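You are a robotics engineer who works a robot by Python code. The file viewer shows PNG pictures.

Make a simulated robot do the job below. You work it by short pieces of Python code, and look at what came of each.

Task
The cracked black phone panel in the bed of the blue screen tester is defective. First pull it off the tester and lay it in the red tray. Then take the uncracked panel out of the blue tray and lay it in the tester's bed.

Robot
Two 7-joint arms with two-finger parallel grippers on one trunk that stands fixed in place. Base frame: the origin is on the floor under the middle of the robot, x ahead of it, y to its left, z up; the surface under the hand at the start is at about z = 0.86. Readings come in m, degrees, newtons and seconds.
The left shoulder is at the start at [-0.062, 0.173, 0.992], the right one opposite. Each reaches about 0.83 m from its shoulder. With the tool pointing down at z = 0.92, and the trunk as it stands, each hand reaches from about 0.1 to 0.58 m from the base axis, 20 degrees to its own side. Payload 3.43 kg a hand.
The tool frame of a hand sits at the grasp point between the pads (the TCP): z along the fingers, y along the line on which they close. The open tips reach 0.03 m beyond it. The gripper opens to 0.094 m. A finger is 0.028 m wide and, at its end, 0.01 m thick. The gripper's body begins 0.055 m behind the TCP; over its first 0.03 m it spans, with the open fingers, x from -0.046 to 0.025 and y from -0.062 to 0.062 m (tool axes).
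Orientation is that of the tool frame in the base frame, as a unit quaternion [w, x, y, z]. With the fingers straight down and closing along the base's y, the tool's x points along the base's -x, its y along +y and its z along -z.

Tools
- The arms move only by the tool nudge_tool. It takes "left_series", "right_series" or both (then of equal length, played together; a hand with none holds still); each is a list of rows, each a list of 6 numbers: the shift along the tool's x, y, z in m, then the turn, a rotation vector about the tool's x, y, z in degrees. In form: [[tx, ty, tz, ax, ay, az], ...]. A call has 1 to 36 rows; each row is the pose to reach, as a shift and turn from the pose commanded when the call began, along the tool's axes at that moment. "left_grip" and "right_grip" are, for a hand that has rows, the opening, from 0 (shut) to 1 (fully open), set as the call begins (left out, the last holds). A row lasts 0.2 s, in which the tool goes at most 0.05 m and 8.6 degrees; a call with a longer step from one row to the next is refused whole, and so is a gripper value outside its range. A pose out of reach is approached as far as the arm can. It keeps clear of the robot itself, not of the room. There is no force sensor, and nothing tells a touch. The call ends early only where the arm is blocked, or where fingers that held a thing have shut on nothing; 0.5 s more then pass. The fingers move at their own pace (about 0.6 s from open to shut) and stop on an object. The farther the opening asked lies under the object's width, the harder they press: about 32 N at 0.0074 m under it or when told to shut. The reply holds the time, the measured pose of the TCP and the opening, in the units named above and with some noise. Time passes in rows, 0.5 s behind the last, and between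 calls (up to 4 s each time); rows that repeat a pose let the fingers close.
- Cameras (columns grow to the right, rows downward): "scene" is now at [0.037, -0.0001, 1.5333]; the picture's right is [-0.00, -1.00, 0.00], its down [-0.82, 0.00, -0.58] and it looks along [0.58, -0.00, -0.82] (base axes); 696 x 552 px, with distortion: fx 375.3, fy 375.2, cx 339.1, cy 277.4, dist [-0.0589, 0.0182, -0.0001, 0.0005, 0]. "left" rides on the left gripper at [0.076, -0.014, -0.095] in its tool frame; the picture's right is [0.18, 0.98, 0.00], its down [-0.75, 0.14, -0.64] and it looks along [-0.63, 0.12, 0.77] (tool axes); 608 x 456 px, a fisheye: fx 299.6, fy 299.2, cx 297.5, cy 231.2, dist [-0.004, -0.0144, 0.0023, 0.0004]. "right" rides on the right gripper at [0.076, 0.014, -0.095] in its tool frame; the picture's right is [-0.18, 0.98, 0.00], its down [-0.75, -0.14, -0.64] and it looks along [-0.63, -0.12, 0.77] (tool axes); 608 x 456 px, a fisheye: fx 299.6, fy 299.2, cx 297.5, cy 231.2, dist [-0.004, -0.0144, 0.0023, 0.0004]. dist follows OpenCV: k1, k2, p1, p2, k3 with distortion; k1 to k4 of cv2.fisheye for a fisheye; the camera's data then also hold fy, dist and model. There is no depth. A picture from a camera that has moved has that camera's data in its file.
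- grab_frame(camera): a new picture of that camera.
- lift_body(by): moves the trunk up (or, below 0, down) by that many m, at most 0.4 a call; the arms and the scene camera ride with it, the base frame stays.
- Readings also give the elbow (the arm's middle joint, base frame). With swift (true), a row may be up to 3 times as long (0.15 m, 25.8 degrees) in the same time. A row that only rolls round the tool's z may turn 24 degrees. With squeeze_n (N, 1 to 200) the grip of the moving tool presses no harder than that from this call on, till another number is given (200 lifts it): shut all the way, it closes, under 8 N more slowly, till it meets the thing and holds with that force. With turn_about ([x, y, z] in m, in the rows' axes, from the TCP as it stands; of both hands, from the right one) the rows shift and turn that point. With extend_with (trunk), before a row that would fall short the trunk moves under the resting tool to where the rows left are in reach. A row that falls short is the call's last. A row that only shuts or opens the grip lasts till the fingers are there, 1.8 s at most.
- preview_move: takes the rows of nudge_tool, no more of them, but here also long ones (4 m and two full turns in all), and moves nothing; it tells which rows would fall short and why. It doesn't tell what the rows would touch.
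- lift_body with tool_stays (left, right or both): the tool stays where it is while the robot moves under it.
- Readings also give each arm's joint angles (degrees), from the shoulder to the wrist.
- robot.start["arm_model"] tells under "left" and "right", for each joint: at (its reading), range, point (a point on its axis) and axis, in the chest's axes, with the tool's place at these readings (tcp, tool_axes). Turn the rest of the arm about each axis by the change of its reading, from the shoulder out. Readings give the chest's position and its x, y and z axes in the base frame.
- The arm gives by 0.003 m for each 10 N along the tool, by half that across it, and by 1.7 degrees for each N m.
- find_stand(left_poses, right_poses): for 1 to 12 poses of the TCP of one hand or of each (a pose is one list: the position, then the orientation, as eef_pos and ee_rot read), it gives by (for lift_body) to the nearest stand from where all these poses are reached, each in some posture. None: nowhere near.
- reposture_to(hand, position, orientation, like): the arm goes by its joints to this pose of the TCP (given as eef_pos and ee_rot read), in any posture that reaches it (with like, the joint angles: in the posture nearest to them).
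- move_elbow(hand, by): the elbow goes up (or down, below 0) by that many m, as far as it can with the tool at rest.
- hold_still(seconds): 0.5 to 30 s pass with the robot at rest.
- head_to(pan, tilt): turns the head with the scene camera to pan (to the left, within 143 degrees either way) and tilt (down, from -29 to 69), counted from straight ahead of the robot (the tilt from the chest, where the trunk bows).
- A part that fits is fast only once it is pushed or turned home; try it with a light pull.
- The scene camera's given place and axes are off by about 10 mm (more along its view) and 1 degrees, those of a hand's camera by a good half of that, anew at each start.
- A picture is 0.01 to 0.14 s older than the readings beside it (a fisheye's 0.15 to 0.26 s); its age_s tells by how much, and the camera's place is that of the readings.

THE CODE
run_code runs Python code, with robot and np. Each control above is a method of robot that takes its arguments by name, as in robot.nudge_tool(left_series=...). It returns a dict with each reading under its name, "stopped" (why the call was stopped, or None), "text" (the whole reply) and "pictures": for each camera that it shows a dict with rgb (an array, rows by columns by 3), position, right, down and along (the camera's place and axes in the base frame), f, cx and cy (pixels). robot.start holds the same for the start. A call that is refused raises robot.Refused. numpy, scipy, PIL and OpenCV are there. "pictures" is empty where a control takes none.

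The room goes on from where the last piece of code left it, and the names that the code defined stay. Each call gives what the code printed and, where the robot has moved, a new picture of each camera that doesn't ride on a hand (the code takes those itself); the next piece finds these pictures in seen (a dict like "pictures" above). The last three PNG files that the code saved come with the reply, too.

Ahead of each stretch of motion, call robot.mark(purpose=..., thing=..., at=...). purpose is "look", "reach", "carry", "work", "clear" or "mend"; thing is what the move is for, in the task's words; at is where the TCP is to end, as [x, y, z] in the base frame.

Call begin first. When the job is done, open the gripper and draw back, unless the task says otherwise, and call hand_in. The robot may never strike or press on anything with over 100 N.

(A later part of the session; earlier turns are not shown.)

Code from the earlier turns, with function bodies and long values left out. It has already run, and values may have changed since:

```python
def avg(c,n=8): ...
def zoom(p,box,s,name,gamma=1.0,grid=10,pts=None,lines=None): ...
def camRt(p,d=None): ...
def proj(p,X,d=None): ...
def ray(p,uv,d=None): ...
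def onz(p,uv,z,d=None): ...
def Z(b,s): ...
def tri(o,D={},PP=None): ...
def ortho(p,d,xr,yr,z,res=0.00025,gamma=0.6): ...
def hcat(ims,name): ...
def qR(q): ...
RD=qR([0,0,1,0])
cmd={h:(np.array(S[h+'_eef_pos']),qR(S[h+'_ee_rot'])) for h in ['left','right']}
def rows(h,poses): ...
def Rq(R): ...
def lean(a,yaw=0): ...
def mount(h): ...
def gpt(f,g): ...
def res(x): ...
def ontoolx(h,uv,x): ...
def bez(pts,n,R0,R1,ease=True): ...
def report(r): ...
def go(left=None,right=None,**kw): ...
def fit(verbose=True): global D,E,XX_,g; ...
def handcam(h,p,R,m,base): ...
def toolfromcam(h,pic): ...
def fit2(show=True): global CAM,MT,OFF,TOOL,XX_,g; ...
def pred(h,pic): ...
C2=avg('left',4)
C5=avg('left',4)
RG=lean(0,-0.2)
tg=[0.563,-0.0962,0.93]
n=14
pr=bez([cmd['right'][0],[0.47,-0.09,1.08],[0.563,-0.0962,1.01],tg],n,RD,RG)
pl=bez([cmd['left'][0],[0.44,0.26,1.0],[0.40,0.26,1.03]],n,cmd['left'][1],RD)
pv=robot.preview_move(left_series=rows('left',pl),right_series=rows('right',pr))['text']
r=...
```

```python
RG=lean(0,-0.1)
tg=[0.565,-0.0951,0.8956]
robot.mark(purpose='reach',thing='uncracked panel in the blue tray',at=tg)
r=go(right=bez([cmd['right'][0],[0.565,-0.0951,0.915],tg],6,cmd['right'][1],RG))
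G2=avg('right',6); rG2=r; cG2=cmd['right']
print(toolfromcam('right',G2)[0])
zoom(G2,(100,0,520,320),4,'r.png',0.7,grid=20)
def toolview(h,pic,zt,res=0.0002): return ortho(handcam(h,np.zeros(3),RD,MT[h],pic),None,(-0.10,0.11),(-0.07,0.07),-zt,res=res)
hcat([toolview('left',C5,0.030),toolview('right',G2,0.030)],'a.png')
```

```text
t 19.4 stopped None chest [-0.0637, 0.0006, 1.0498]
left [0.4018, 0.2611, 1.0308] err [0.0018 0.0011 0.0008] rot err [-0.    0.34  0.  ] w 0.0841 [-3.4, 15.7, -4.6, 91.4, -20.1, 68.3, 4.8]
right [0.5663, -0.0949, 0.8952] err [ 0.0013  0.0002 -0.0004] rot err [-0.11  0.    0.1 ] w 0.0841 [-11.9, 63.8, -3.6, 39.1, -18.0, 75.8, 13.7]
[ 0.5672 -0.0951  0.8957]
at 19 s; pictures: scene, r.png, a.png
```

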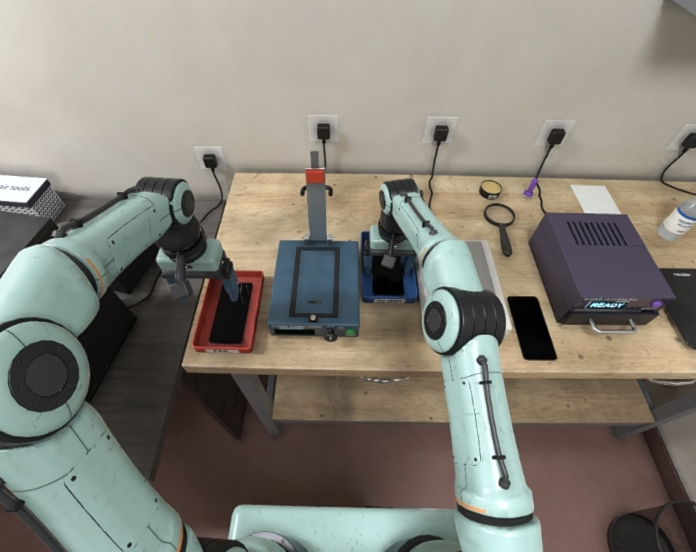

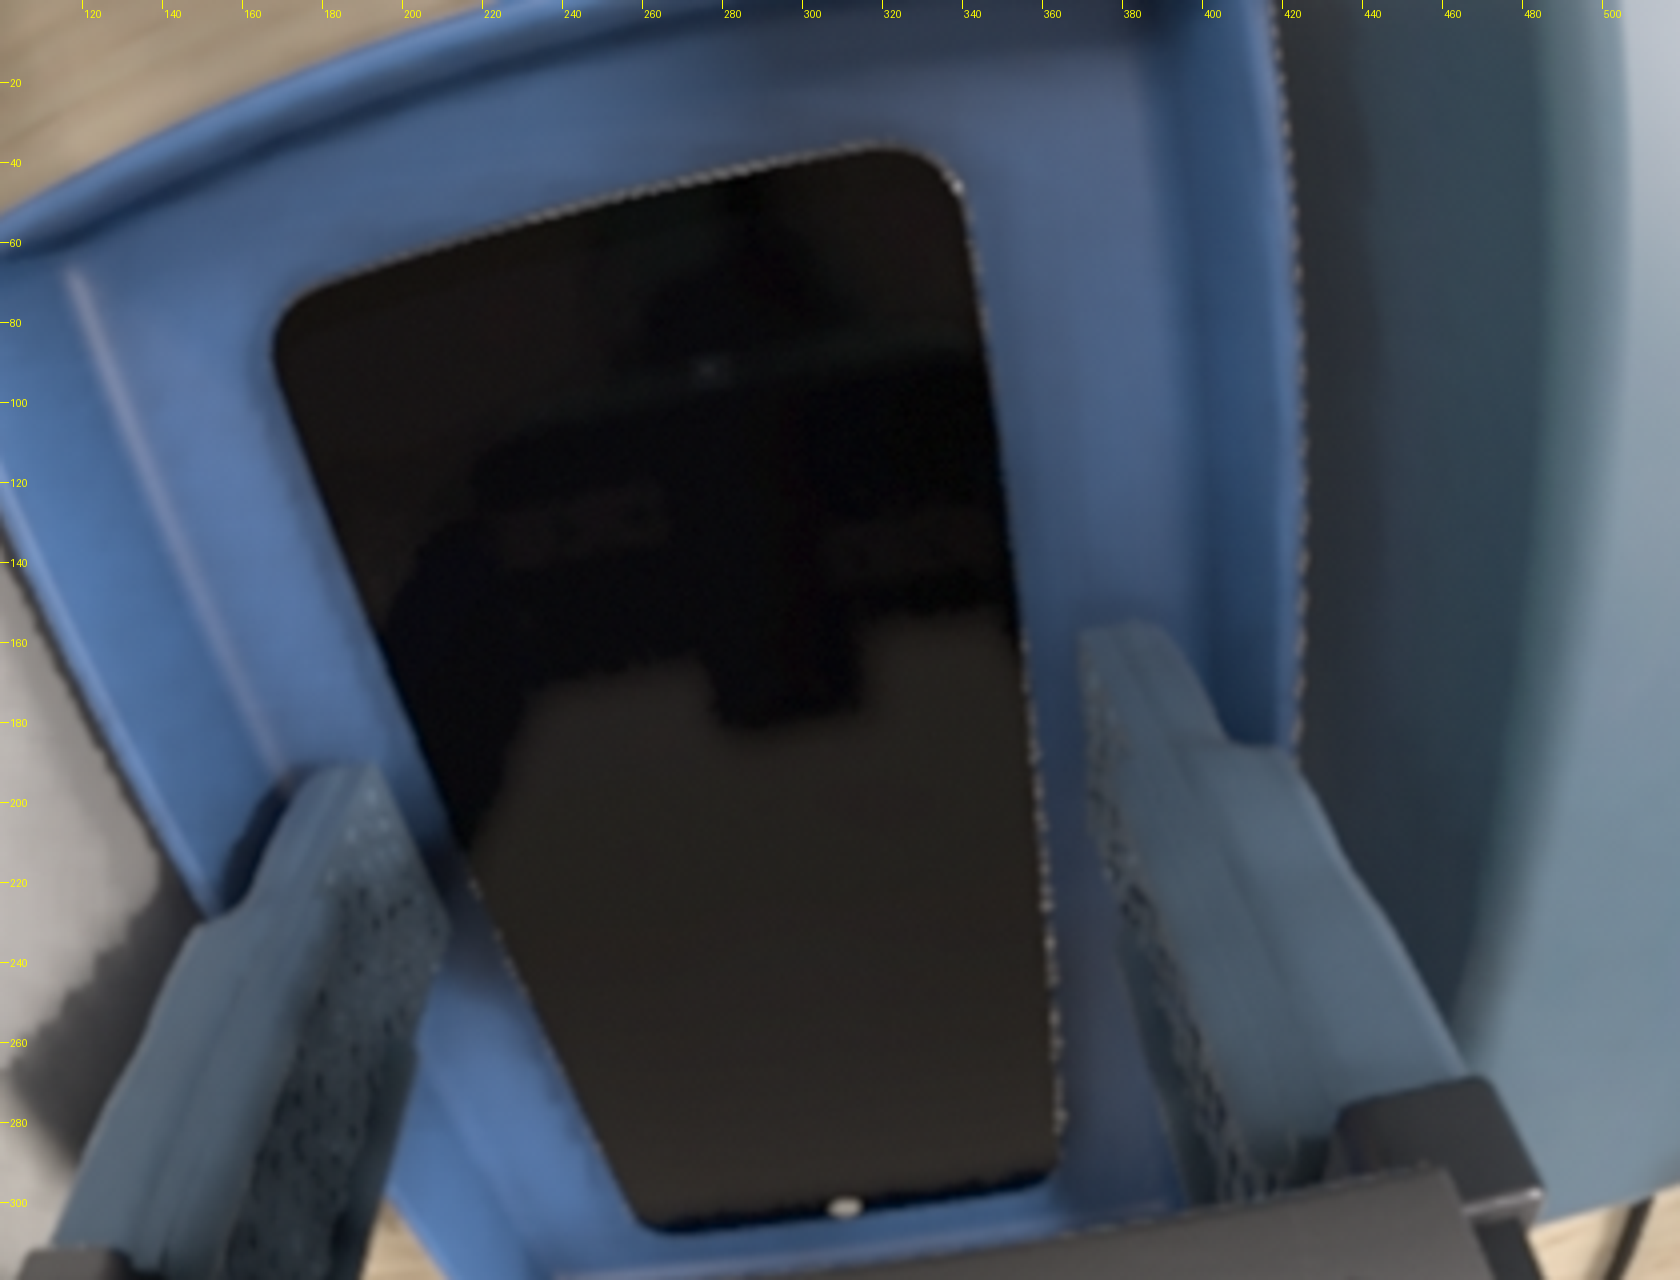

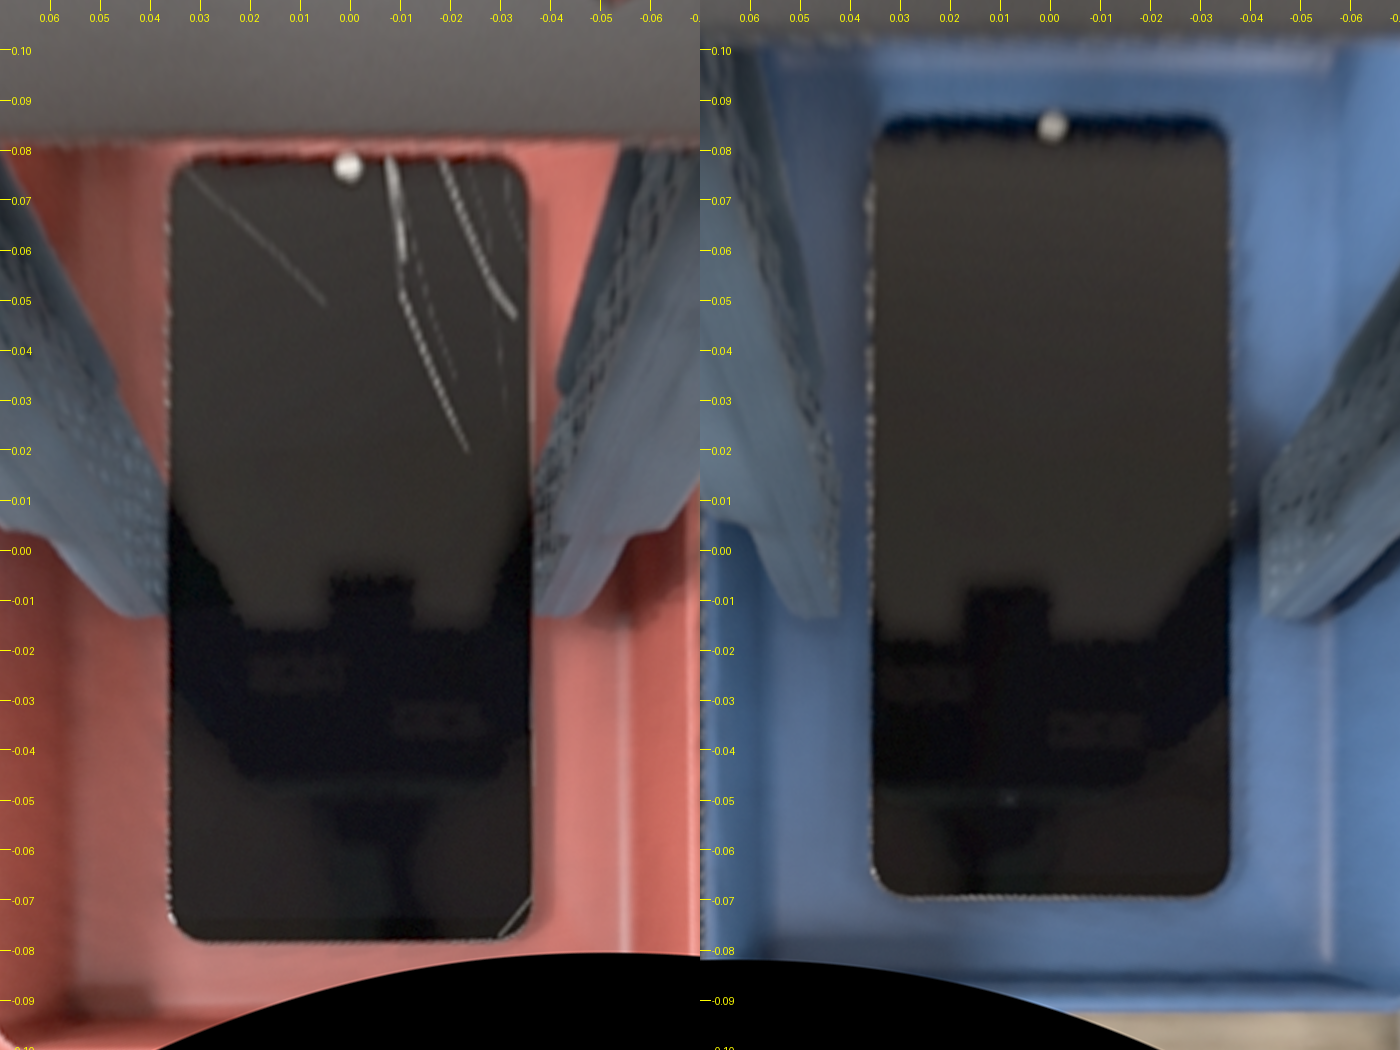

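```python
tg=[0.565,-0.0952,0.8945]
robot.mark(purpose='reach',thing='uncracked panel in the blue tray',at=tg)
r=go(right=[(tg,RG)])
r=go(right=[(tg,RG)],right_grip=0.0,squeeze_n=22)
G3=avg('right',6); rG3=r; cG3=cmd['right']
print(toolfromcam('right',G3)[0])
hcat([toolview('left',C5,0.030),toolview('right',G3,0.030)],'a.png')
```

```text
t 19.6 stopped None chest [-0.0637, 0.0006, 1.0499]
left [0.4018, 0.2611, 1.0308] err [0.0018 0.0011 0.0008] rot err [-0.    0.34  0.  ] w 0.0841 [-3.4, 15.7, -4.6, 91.4, -20.1, 68.3, 4.8]
right [0.5663, -0.0949, 0.895] err [0.0013 0.0003 0.0005] rot err [-0.11  0.    0.1 ] w 0.0841 [-11.9, 63.8, -3.6, 39.1, -18.0, 75.8, 13.7]
t 20.9 stopped None chest [-0.0637, 0.0006, 1.0498]
left [0.4018, 0.2611, 1.0308] err [0.0018 0.0011 0.0008] rot err [-0.    0.34  0.  ] w 0.0841 [-3.4, 15.7, -4.6, 91.4, -20.1, 68.3, 4.8]
right [0.5668, -0.095, 0.8944] err [ 0.0018  0.0002 -0.0001] rot err [-0.11  0.    0.1 ] w 0.0735 [-11.9, 63.9, -3.6, 39.2, -18.0, 75.6, 13.7]
[ 0.5661 -0.0943  0.8934]
at 21 s; pictures: scene, a.png
```

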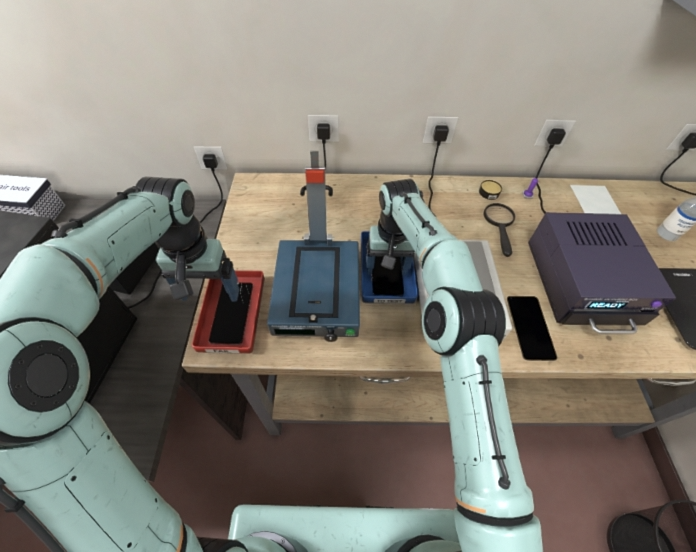

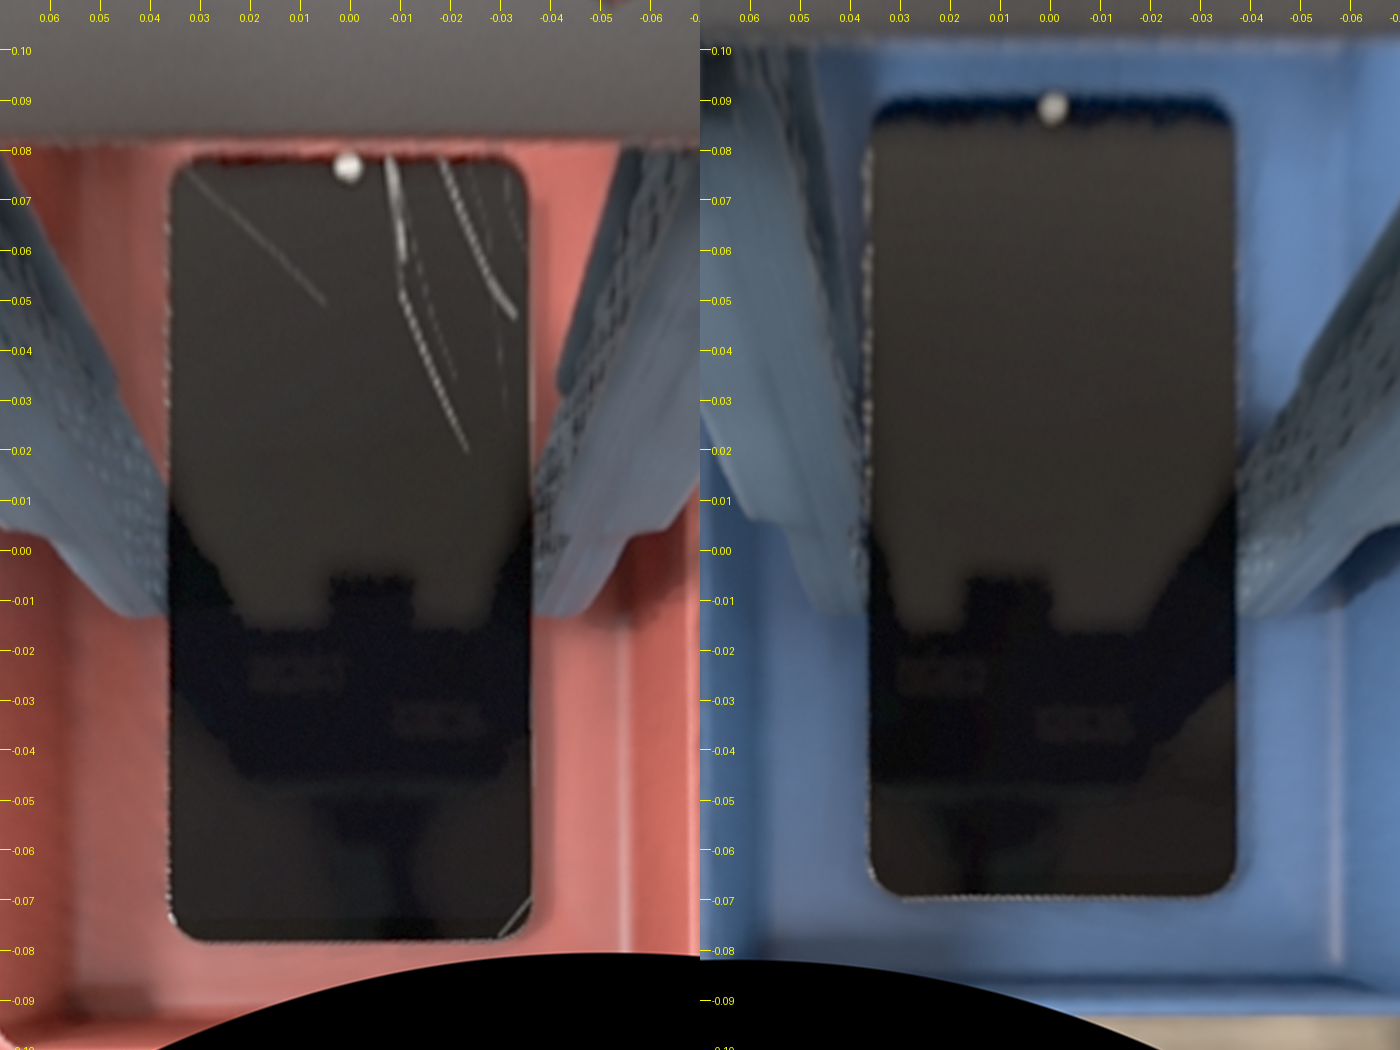

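```python
G3b=avg('right',6)
tg=[0.555,-0.095,0.965]
robot.mark(purpose='carry',thing='uncracked panel',at=[0.488,0.0695,0.952])
pr=bez([cmd['right'][0],[0.565,-0.0952,0.935],tg],8,RG,RG)
pv=robot.preview_move(right_series=rows('right',pr))['text']; print(pv)
if 'every row' in pv:
    r=go(right=pr)
    G4=avg('right',6)
    hcat([toolview('right',G3b,0.030),toolview('right',G4,0.030)],'a.png')
    zoom(G4,(100,0,608,320),3,'r.png',0.7,grid=20)
```

```text
every row is in reach
t 23.0 stopped None chest [-0.0636, 0.0006, 1.0498]
left [0.4019, 0.2611, 1.0308] err [0.0019 0.0011 0.0008] rot err [-0.    0.34  0.  ] w 0.0841 [-3.4, 15.7, -4.6, 91.4, -20.1, 68.3, 4.8]
right [0.5557, -0.0937, 0.9645] err [ 0.0007  0.0013 -0.0005] rot err [-0.11  0.    0.1 ] w 0.0735 [-14.6, 57.7, -3.7, 39.4, -17.8, 82.2, 14.0]
at 23 s; pictures: scene, a.png, r.png
```

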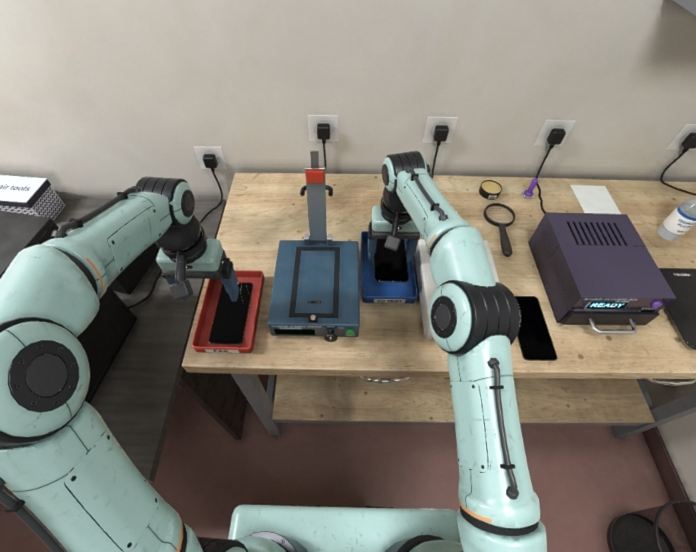

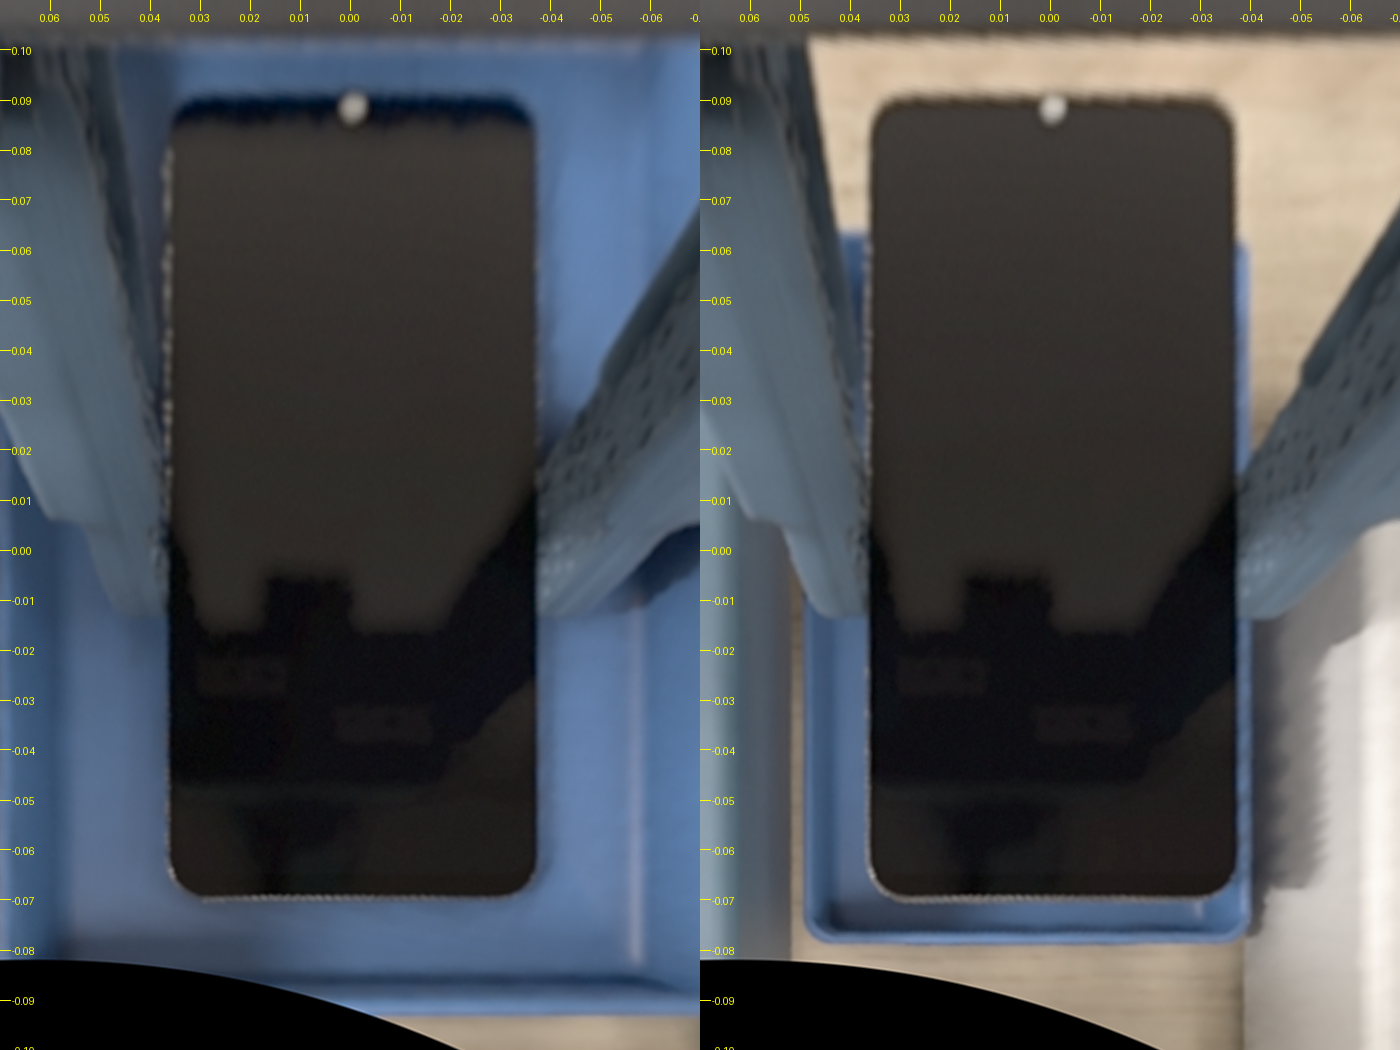

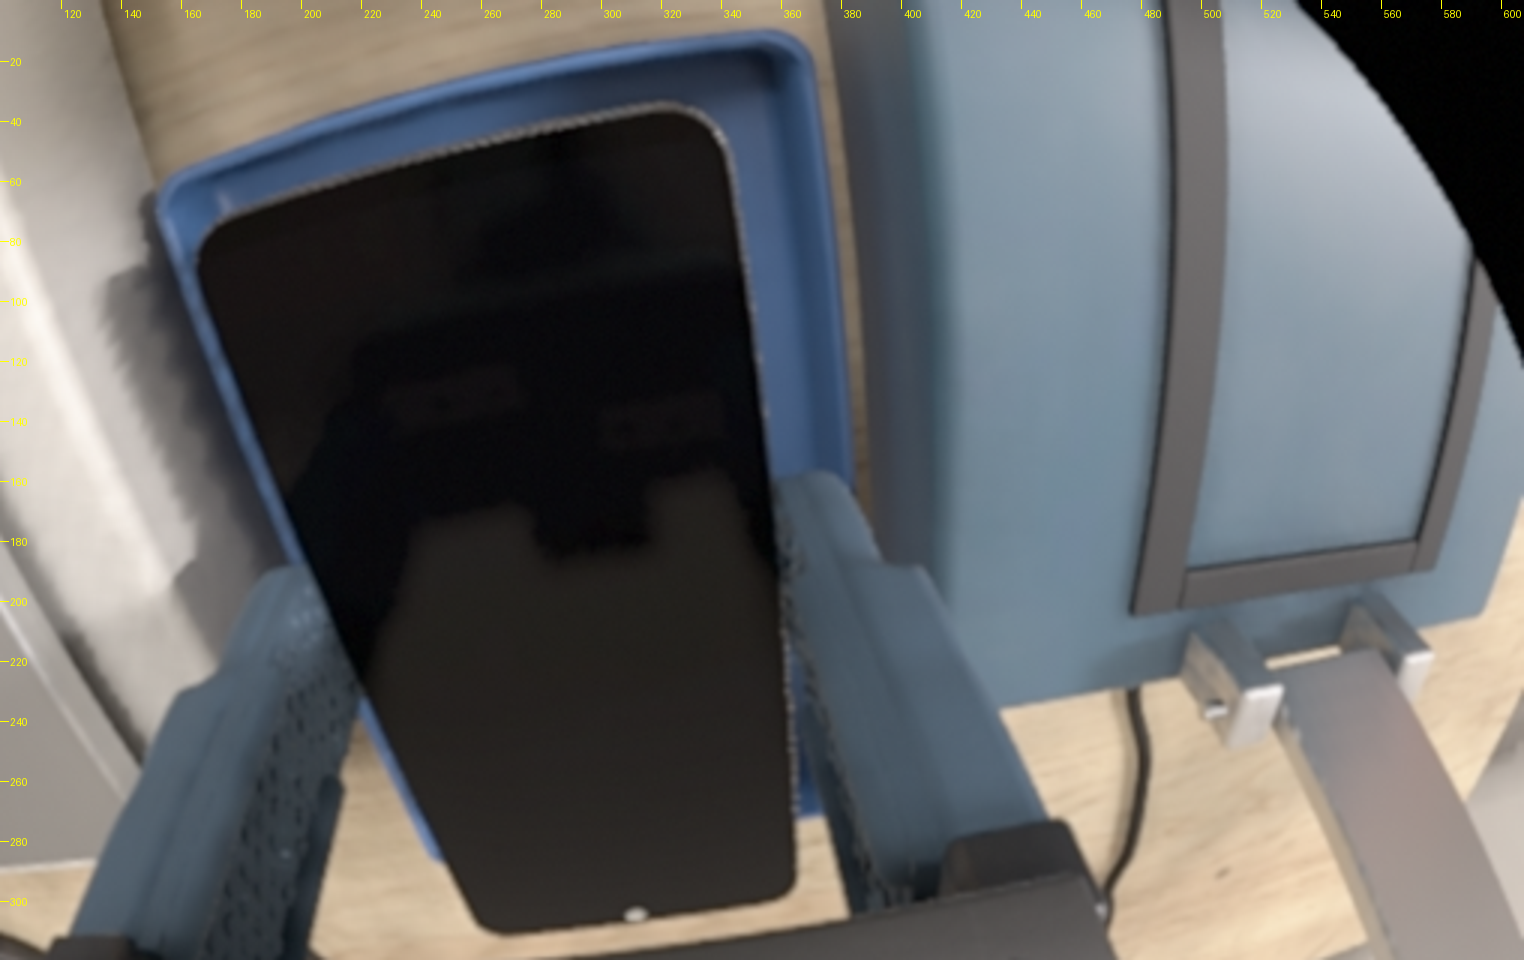

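```python
G4=avg('right',6)
tg=[0.4873,0.069,0.962]
RP=lean(0,-0.15)
pr=bez([cmd['right'][0],[0.485,-0.095,0.985],[0.478,-0.04,0.985],[0.485,0.069,0.99],tg],13,RG,RP)
print(np.array([p for p,_ in pr]))
pv=robot.preview_move(right_series=rows('right',pr))['text']; print(pv)
if 'every row' in pv:
    robot.mark(purpose='carry',thing='uncracked panel',at=[0.488,0.0695,0.952])
    r=go(right=pr)
```

```text
[[ 0.552  -0.095   0.9658]
 [ 0.5433 -0.0944  0.9683]
 [ 0.5296 -0.0914  0.9722]
 [ 0.5133 -0.0826  0.9767]
 [ 0.4992 -0.0654  0.9806]
 [ 0.4905 -0.0422  0.9829]
 [ 0.4861 -0.017   0.9836]
 [ 0.4844  0.0078  0.9829]
 [ 0.4843  0.0304  0.9809]
 [ 0.4851  0.0492  0.9772]
 [ 0.4861  0.0626  0.9717]
 [ 0.487   0.0685  0.965 ]
 [ 0.4873  0.069   0.962 ]]
every row is in reach
t 26.0 stopped None chest [-0.0636, 0.0006, 1.0498]
left [0.4019, 0.2612, 1.0308] err [0.0019 0.0012 0.0008] rot err [-0.    0.34  0.  ] w 0.0841 [-3.4, 15.7, -4.6, 91.4, -20.1, 68.3, 4.8]
right [0.4886, 0.0705, 0.9613] err [ 0.0013  0.0015 -0.0007] rot err [-0.11  0.    0.15] w 0.0735 [-30.9, 57.8, -3.3, 51.8, -17.9, 76.1, 33.2]
at 26 s; pictures: scene
```

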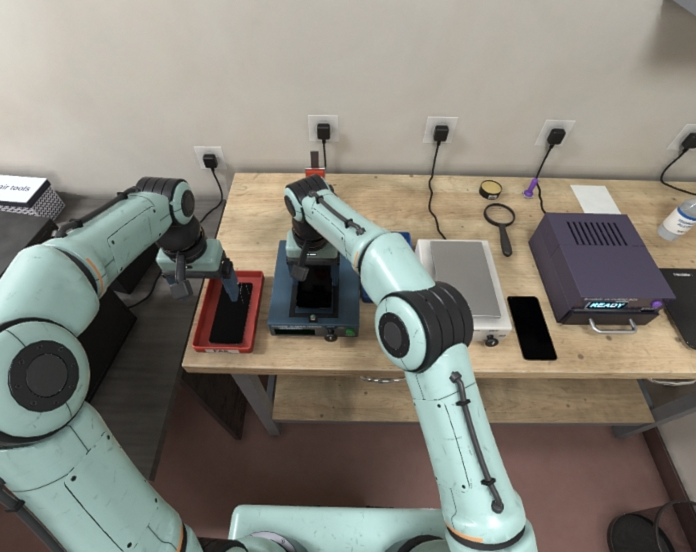

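```python
G5=avg('right',8); L5=avg('left',6)
print(toolfromcam('right',G5)[0])
zoom(G5,(100,0,520,330),4,'r.png',0.6,grid=20)
zoom(L5,(0,60,230,330),4,'l.png',0.6,grid=20)
hcat([toolview('right',G5,0.030),toolview('right',G5,0.0415)],'a.png')
```

```text
[0.4885 0.0707 0.9602]
at 26 s; pictures: r.png, l.png, a.png
```

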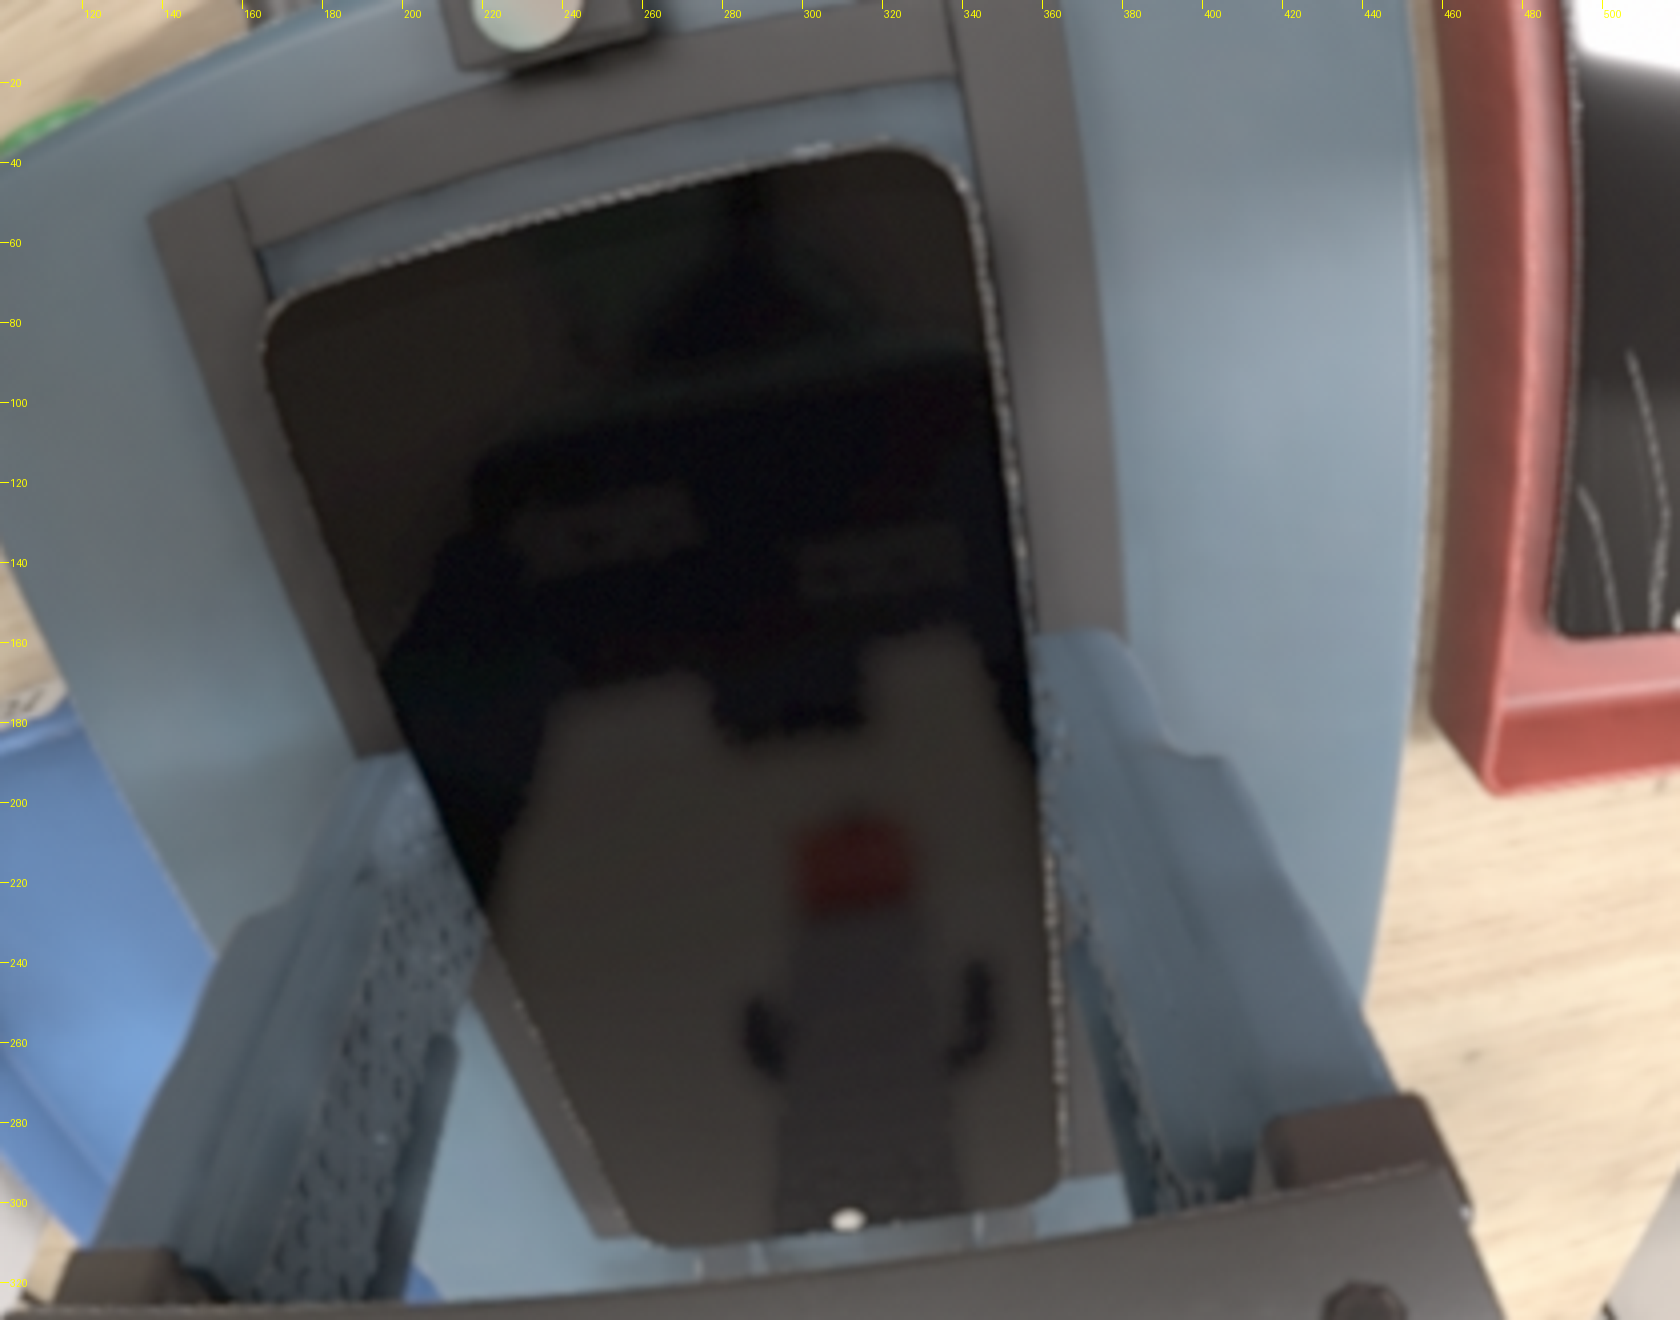

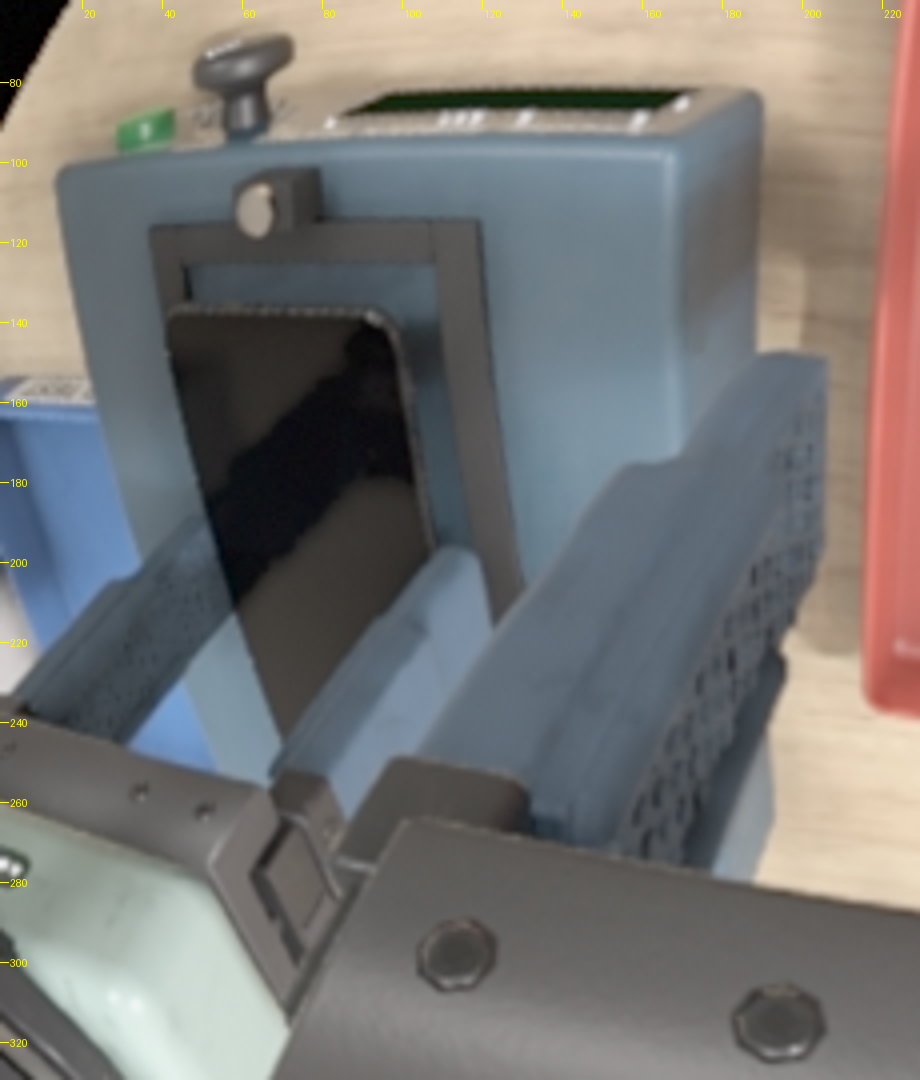

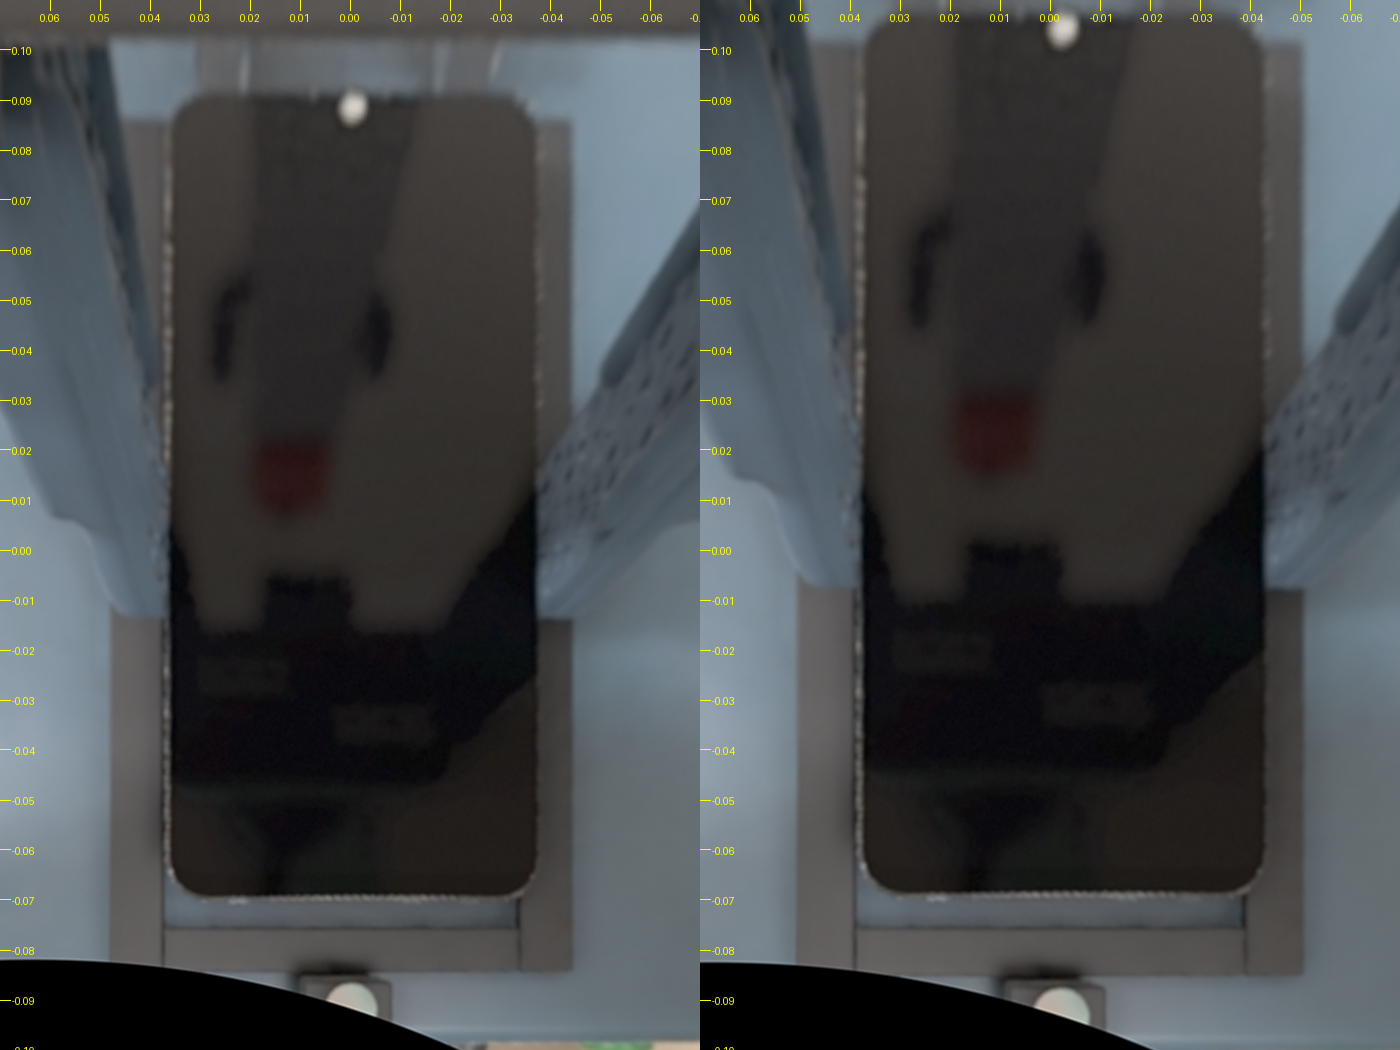

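```python
tg=[0.4868,0.069,0.9518]
robot.mark(purpose='carry',thing='uncracked panel',at=tg)
r=go(right=bez([cmd['right'][0],tg],4,RP,RP))
```

```text
t 27.2 stopped None chest [-0.0636, 0.0006, 1.0499]
left [0.4019, 0.2611, 1.0309] err [0.0019 0.0011 0.0009] rot err [-0.    0.34  0.  ] w 0.0841 [-3.4, 15.7, -4.6, 91.4, -20.1, 68.3, 4.8]
right [0.4878, 0.0703, 0.9536] err [0.001  0.0013 0.0018] rot err [-0.11 -0.11  0.15] w 0.0735 [-30.7, 57.9, -3.4, 53.0, -18.0, 74.6, 33.4]
at 27 s; pictures: scene
```

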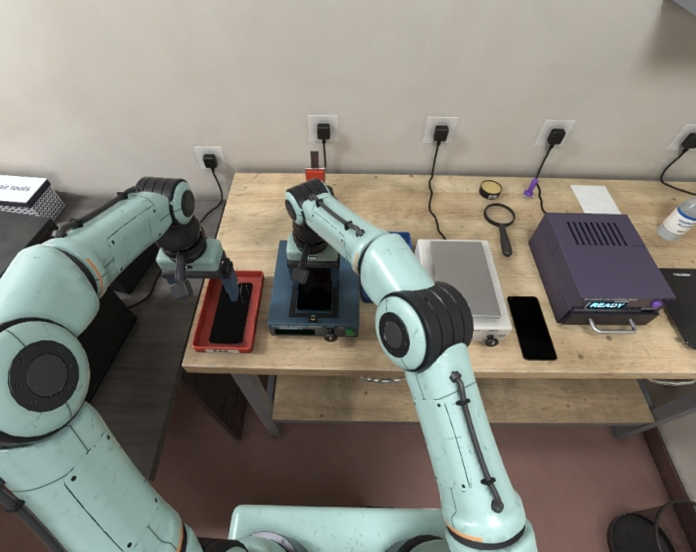

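```python
G6=avg('right',8); L6=avg('left',8)
print(toolfromcam('right',G6)[0])
zoom(L6,(20,90,150,260),7,'l.png',0.6,grid=20)
hcat([toolview('right',G6,0.0325,res=0.00017),toolview('left',C2,0.0325,res=0.00017)],'a.png')
```

```text
[0.4881 0.0705 0.9528]
at 27 s; pictures: l.png, a.png
```

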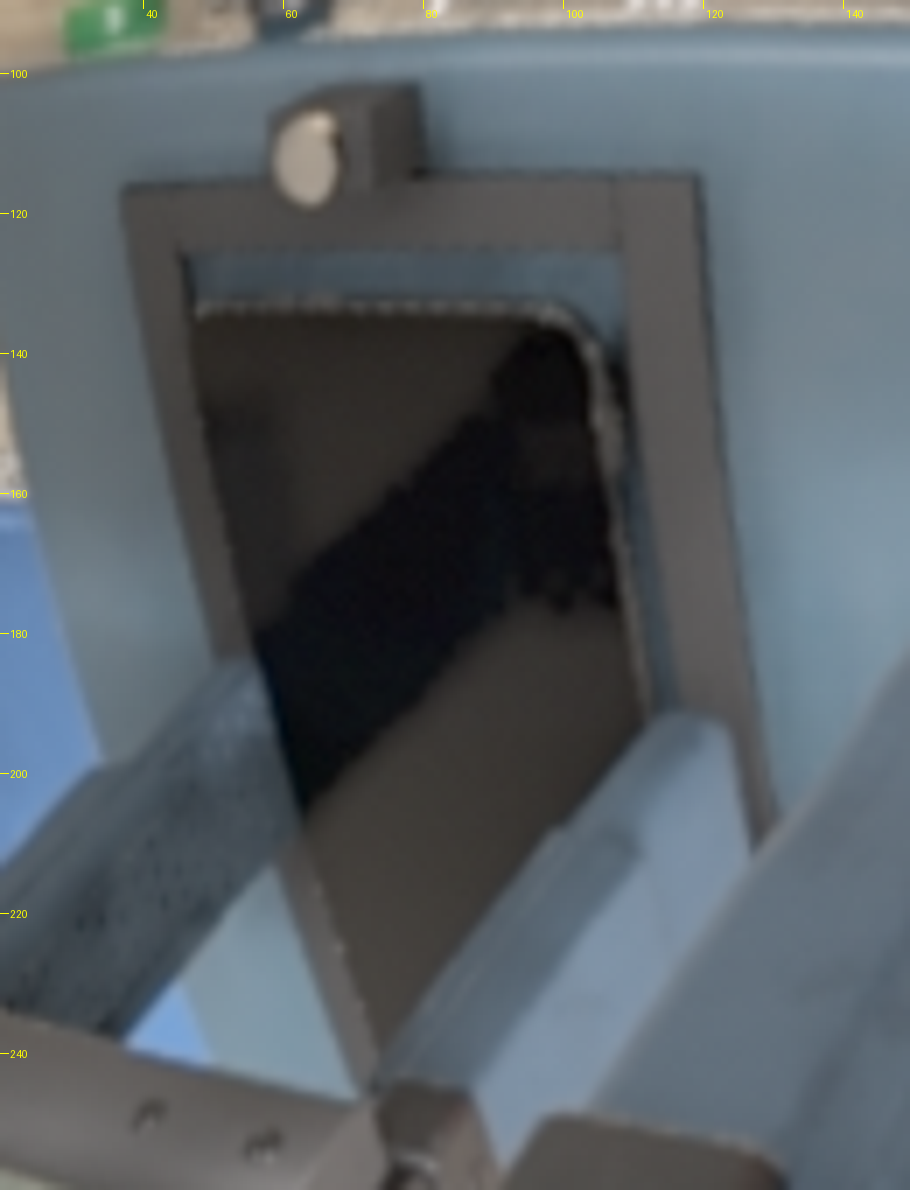

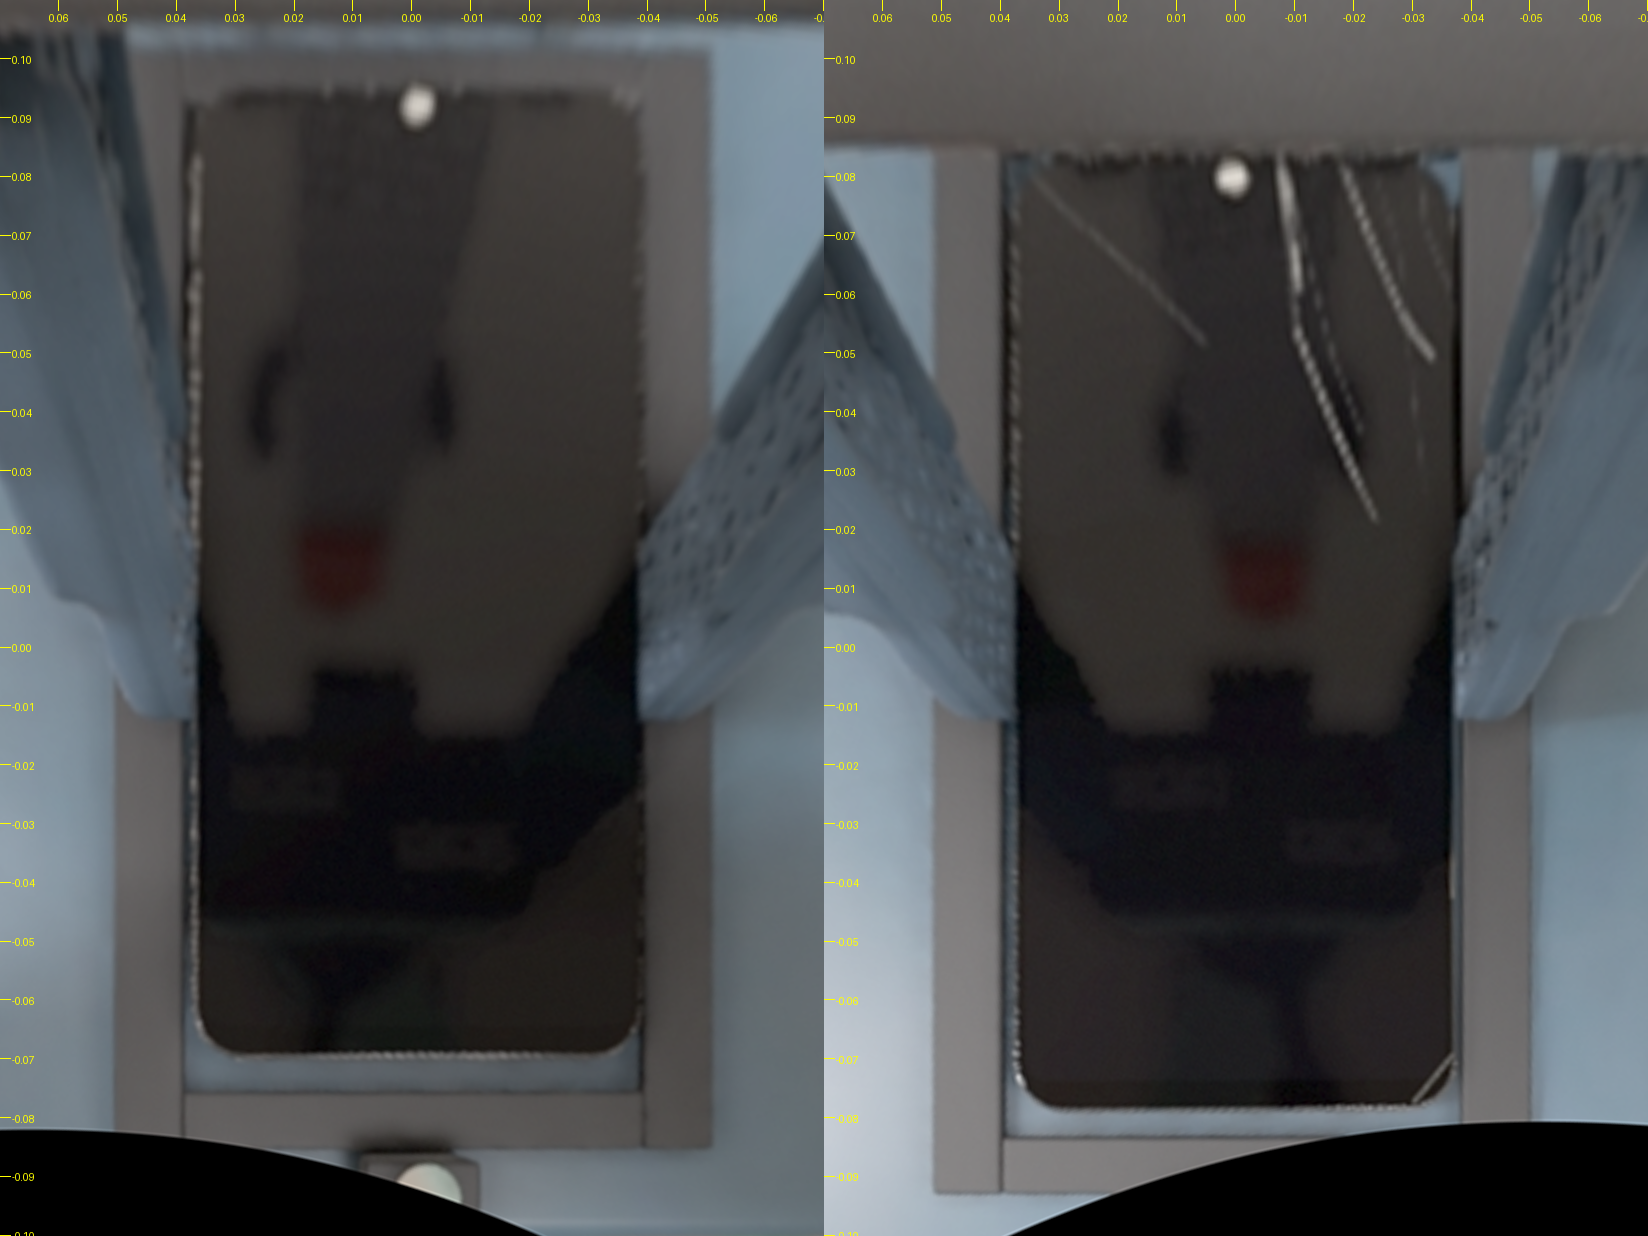

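```python
tg=[0.4866,0.069,0.9532]
robot.mark(purpose='clear',thing='uncracked panel',at=tg)
r=go(right=[(tg,RP)],right_grip=0.088/0.094)
```

```text
t 27.9 stopped None chest [-0.0637, 0.0006, 1.0498]
left [0.4018, 0.2611, 1.0308] err [0.0018 0.0011 0.0008] rot err [-0.    0.34  0.  ] w 0.0841 [-3.4, 15.7, -4.6, 91.4, -20.1, 68.3, 4.8]
right [0.4875, 0.0697, 0.9522] err [ 0.0009  0.0007 -0.001 ] rot err [-0.11  0.    0.15] w 0.0879 [-30.7, 57.6, -3.5, 53.5, -18.0, 74.4, 33.5]
at 28 s; pictures: scene
```

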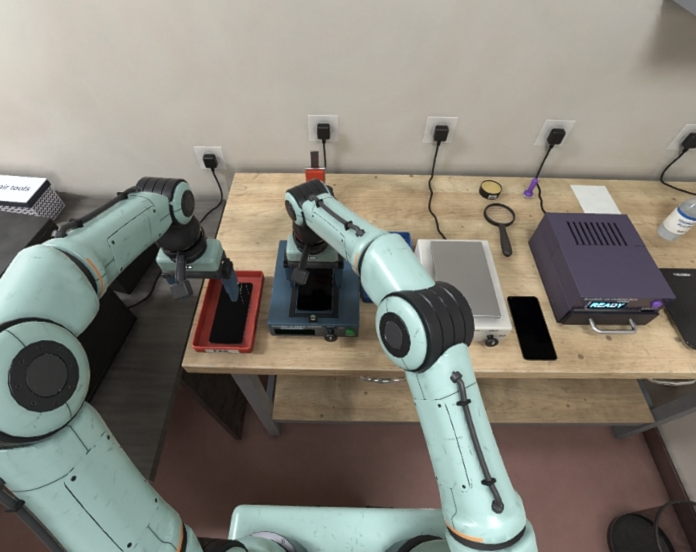

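```python
G7=avg('right',8); L7=avg('left',8)
zoom(L7,(20,90,150,260),7,'l.png',0.6,grid=20)
hcat([toolview('right',G6,0.0325,res=0.00017),toolview('right',G7,0.0325,res=0.00017)],'a.png')
```

```text
at 28 s; pictures: l.png, a.png
```

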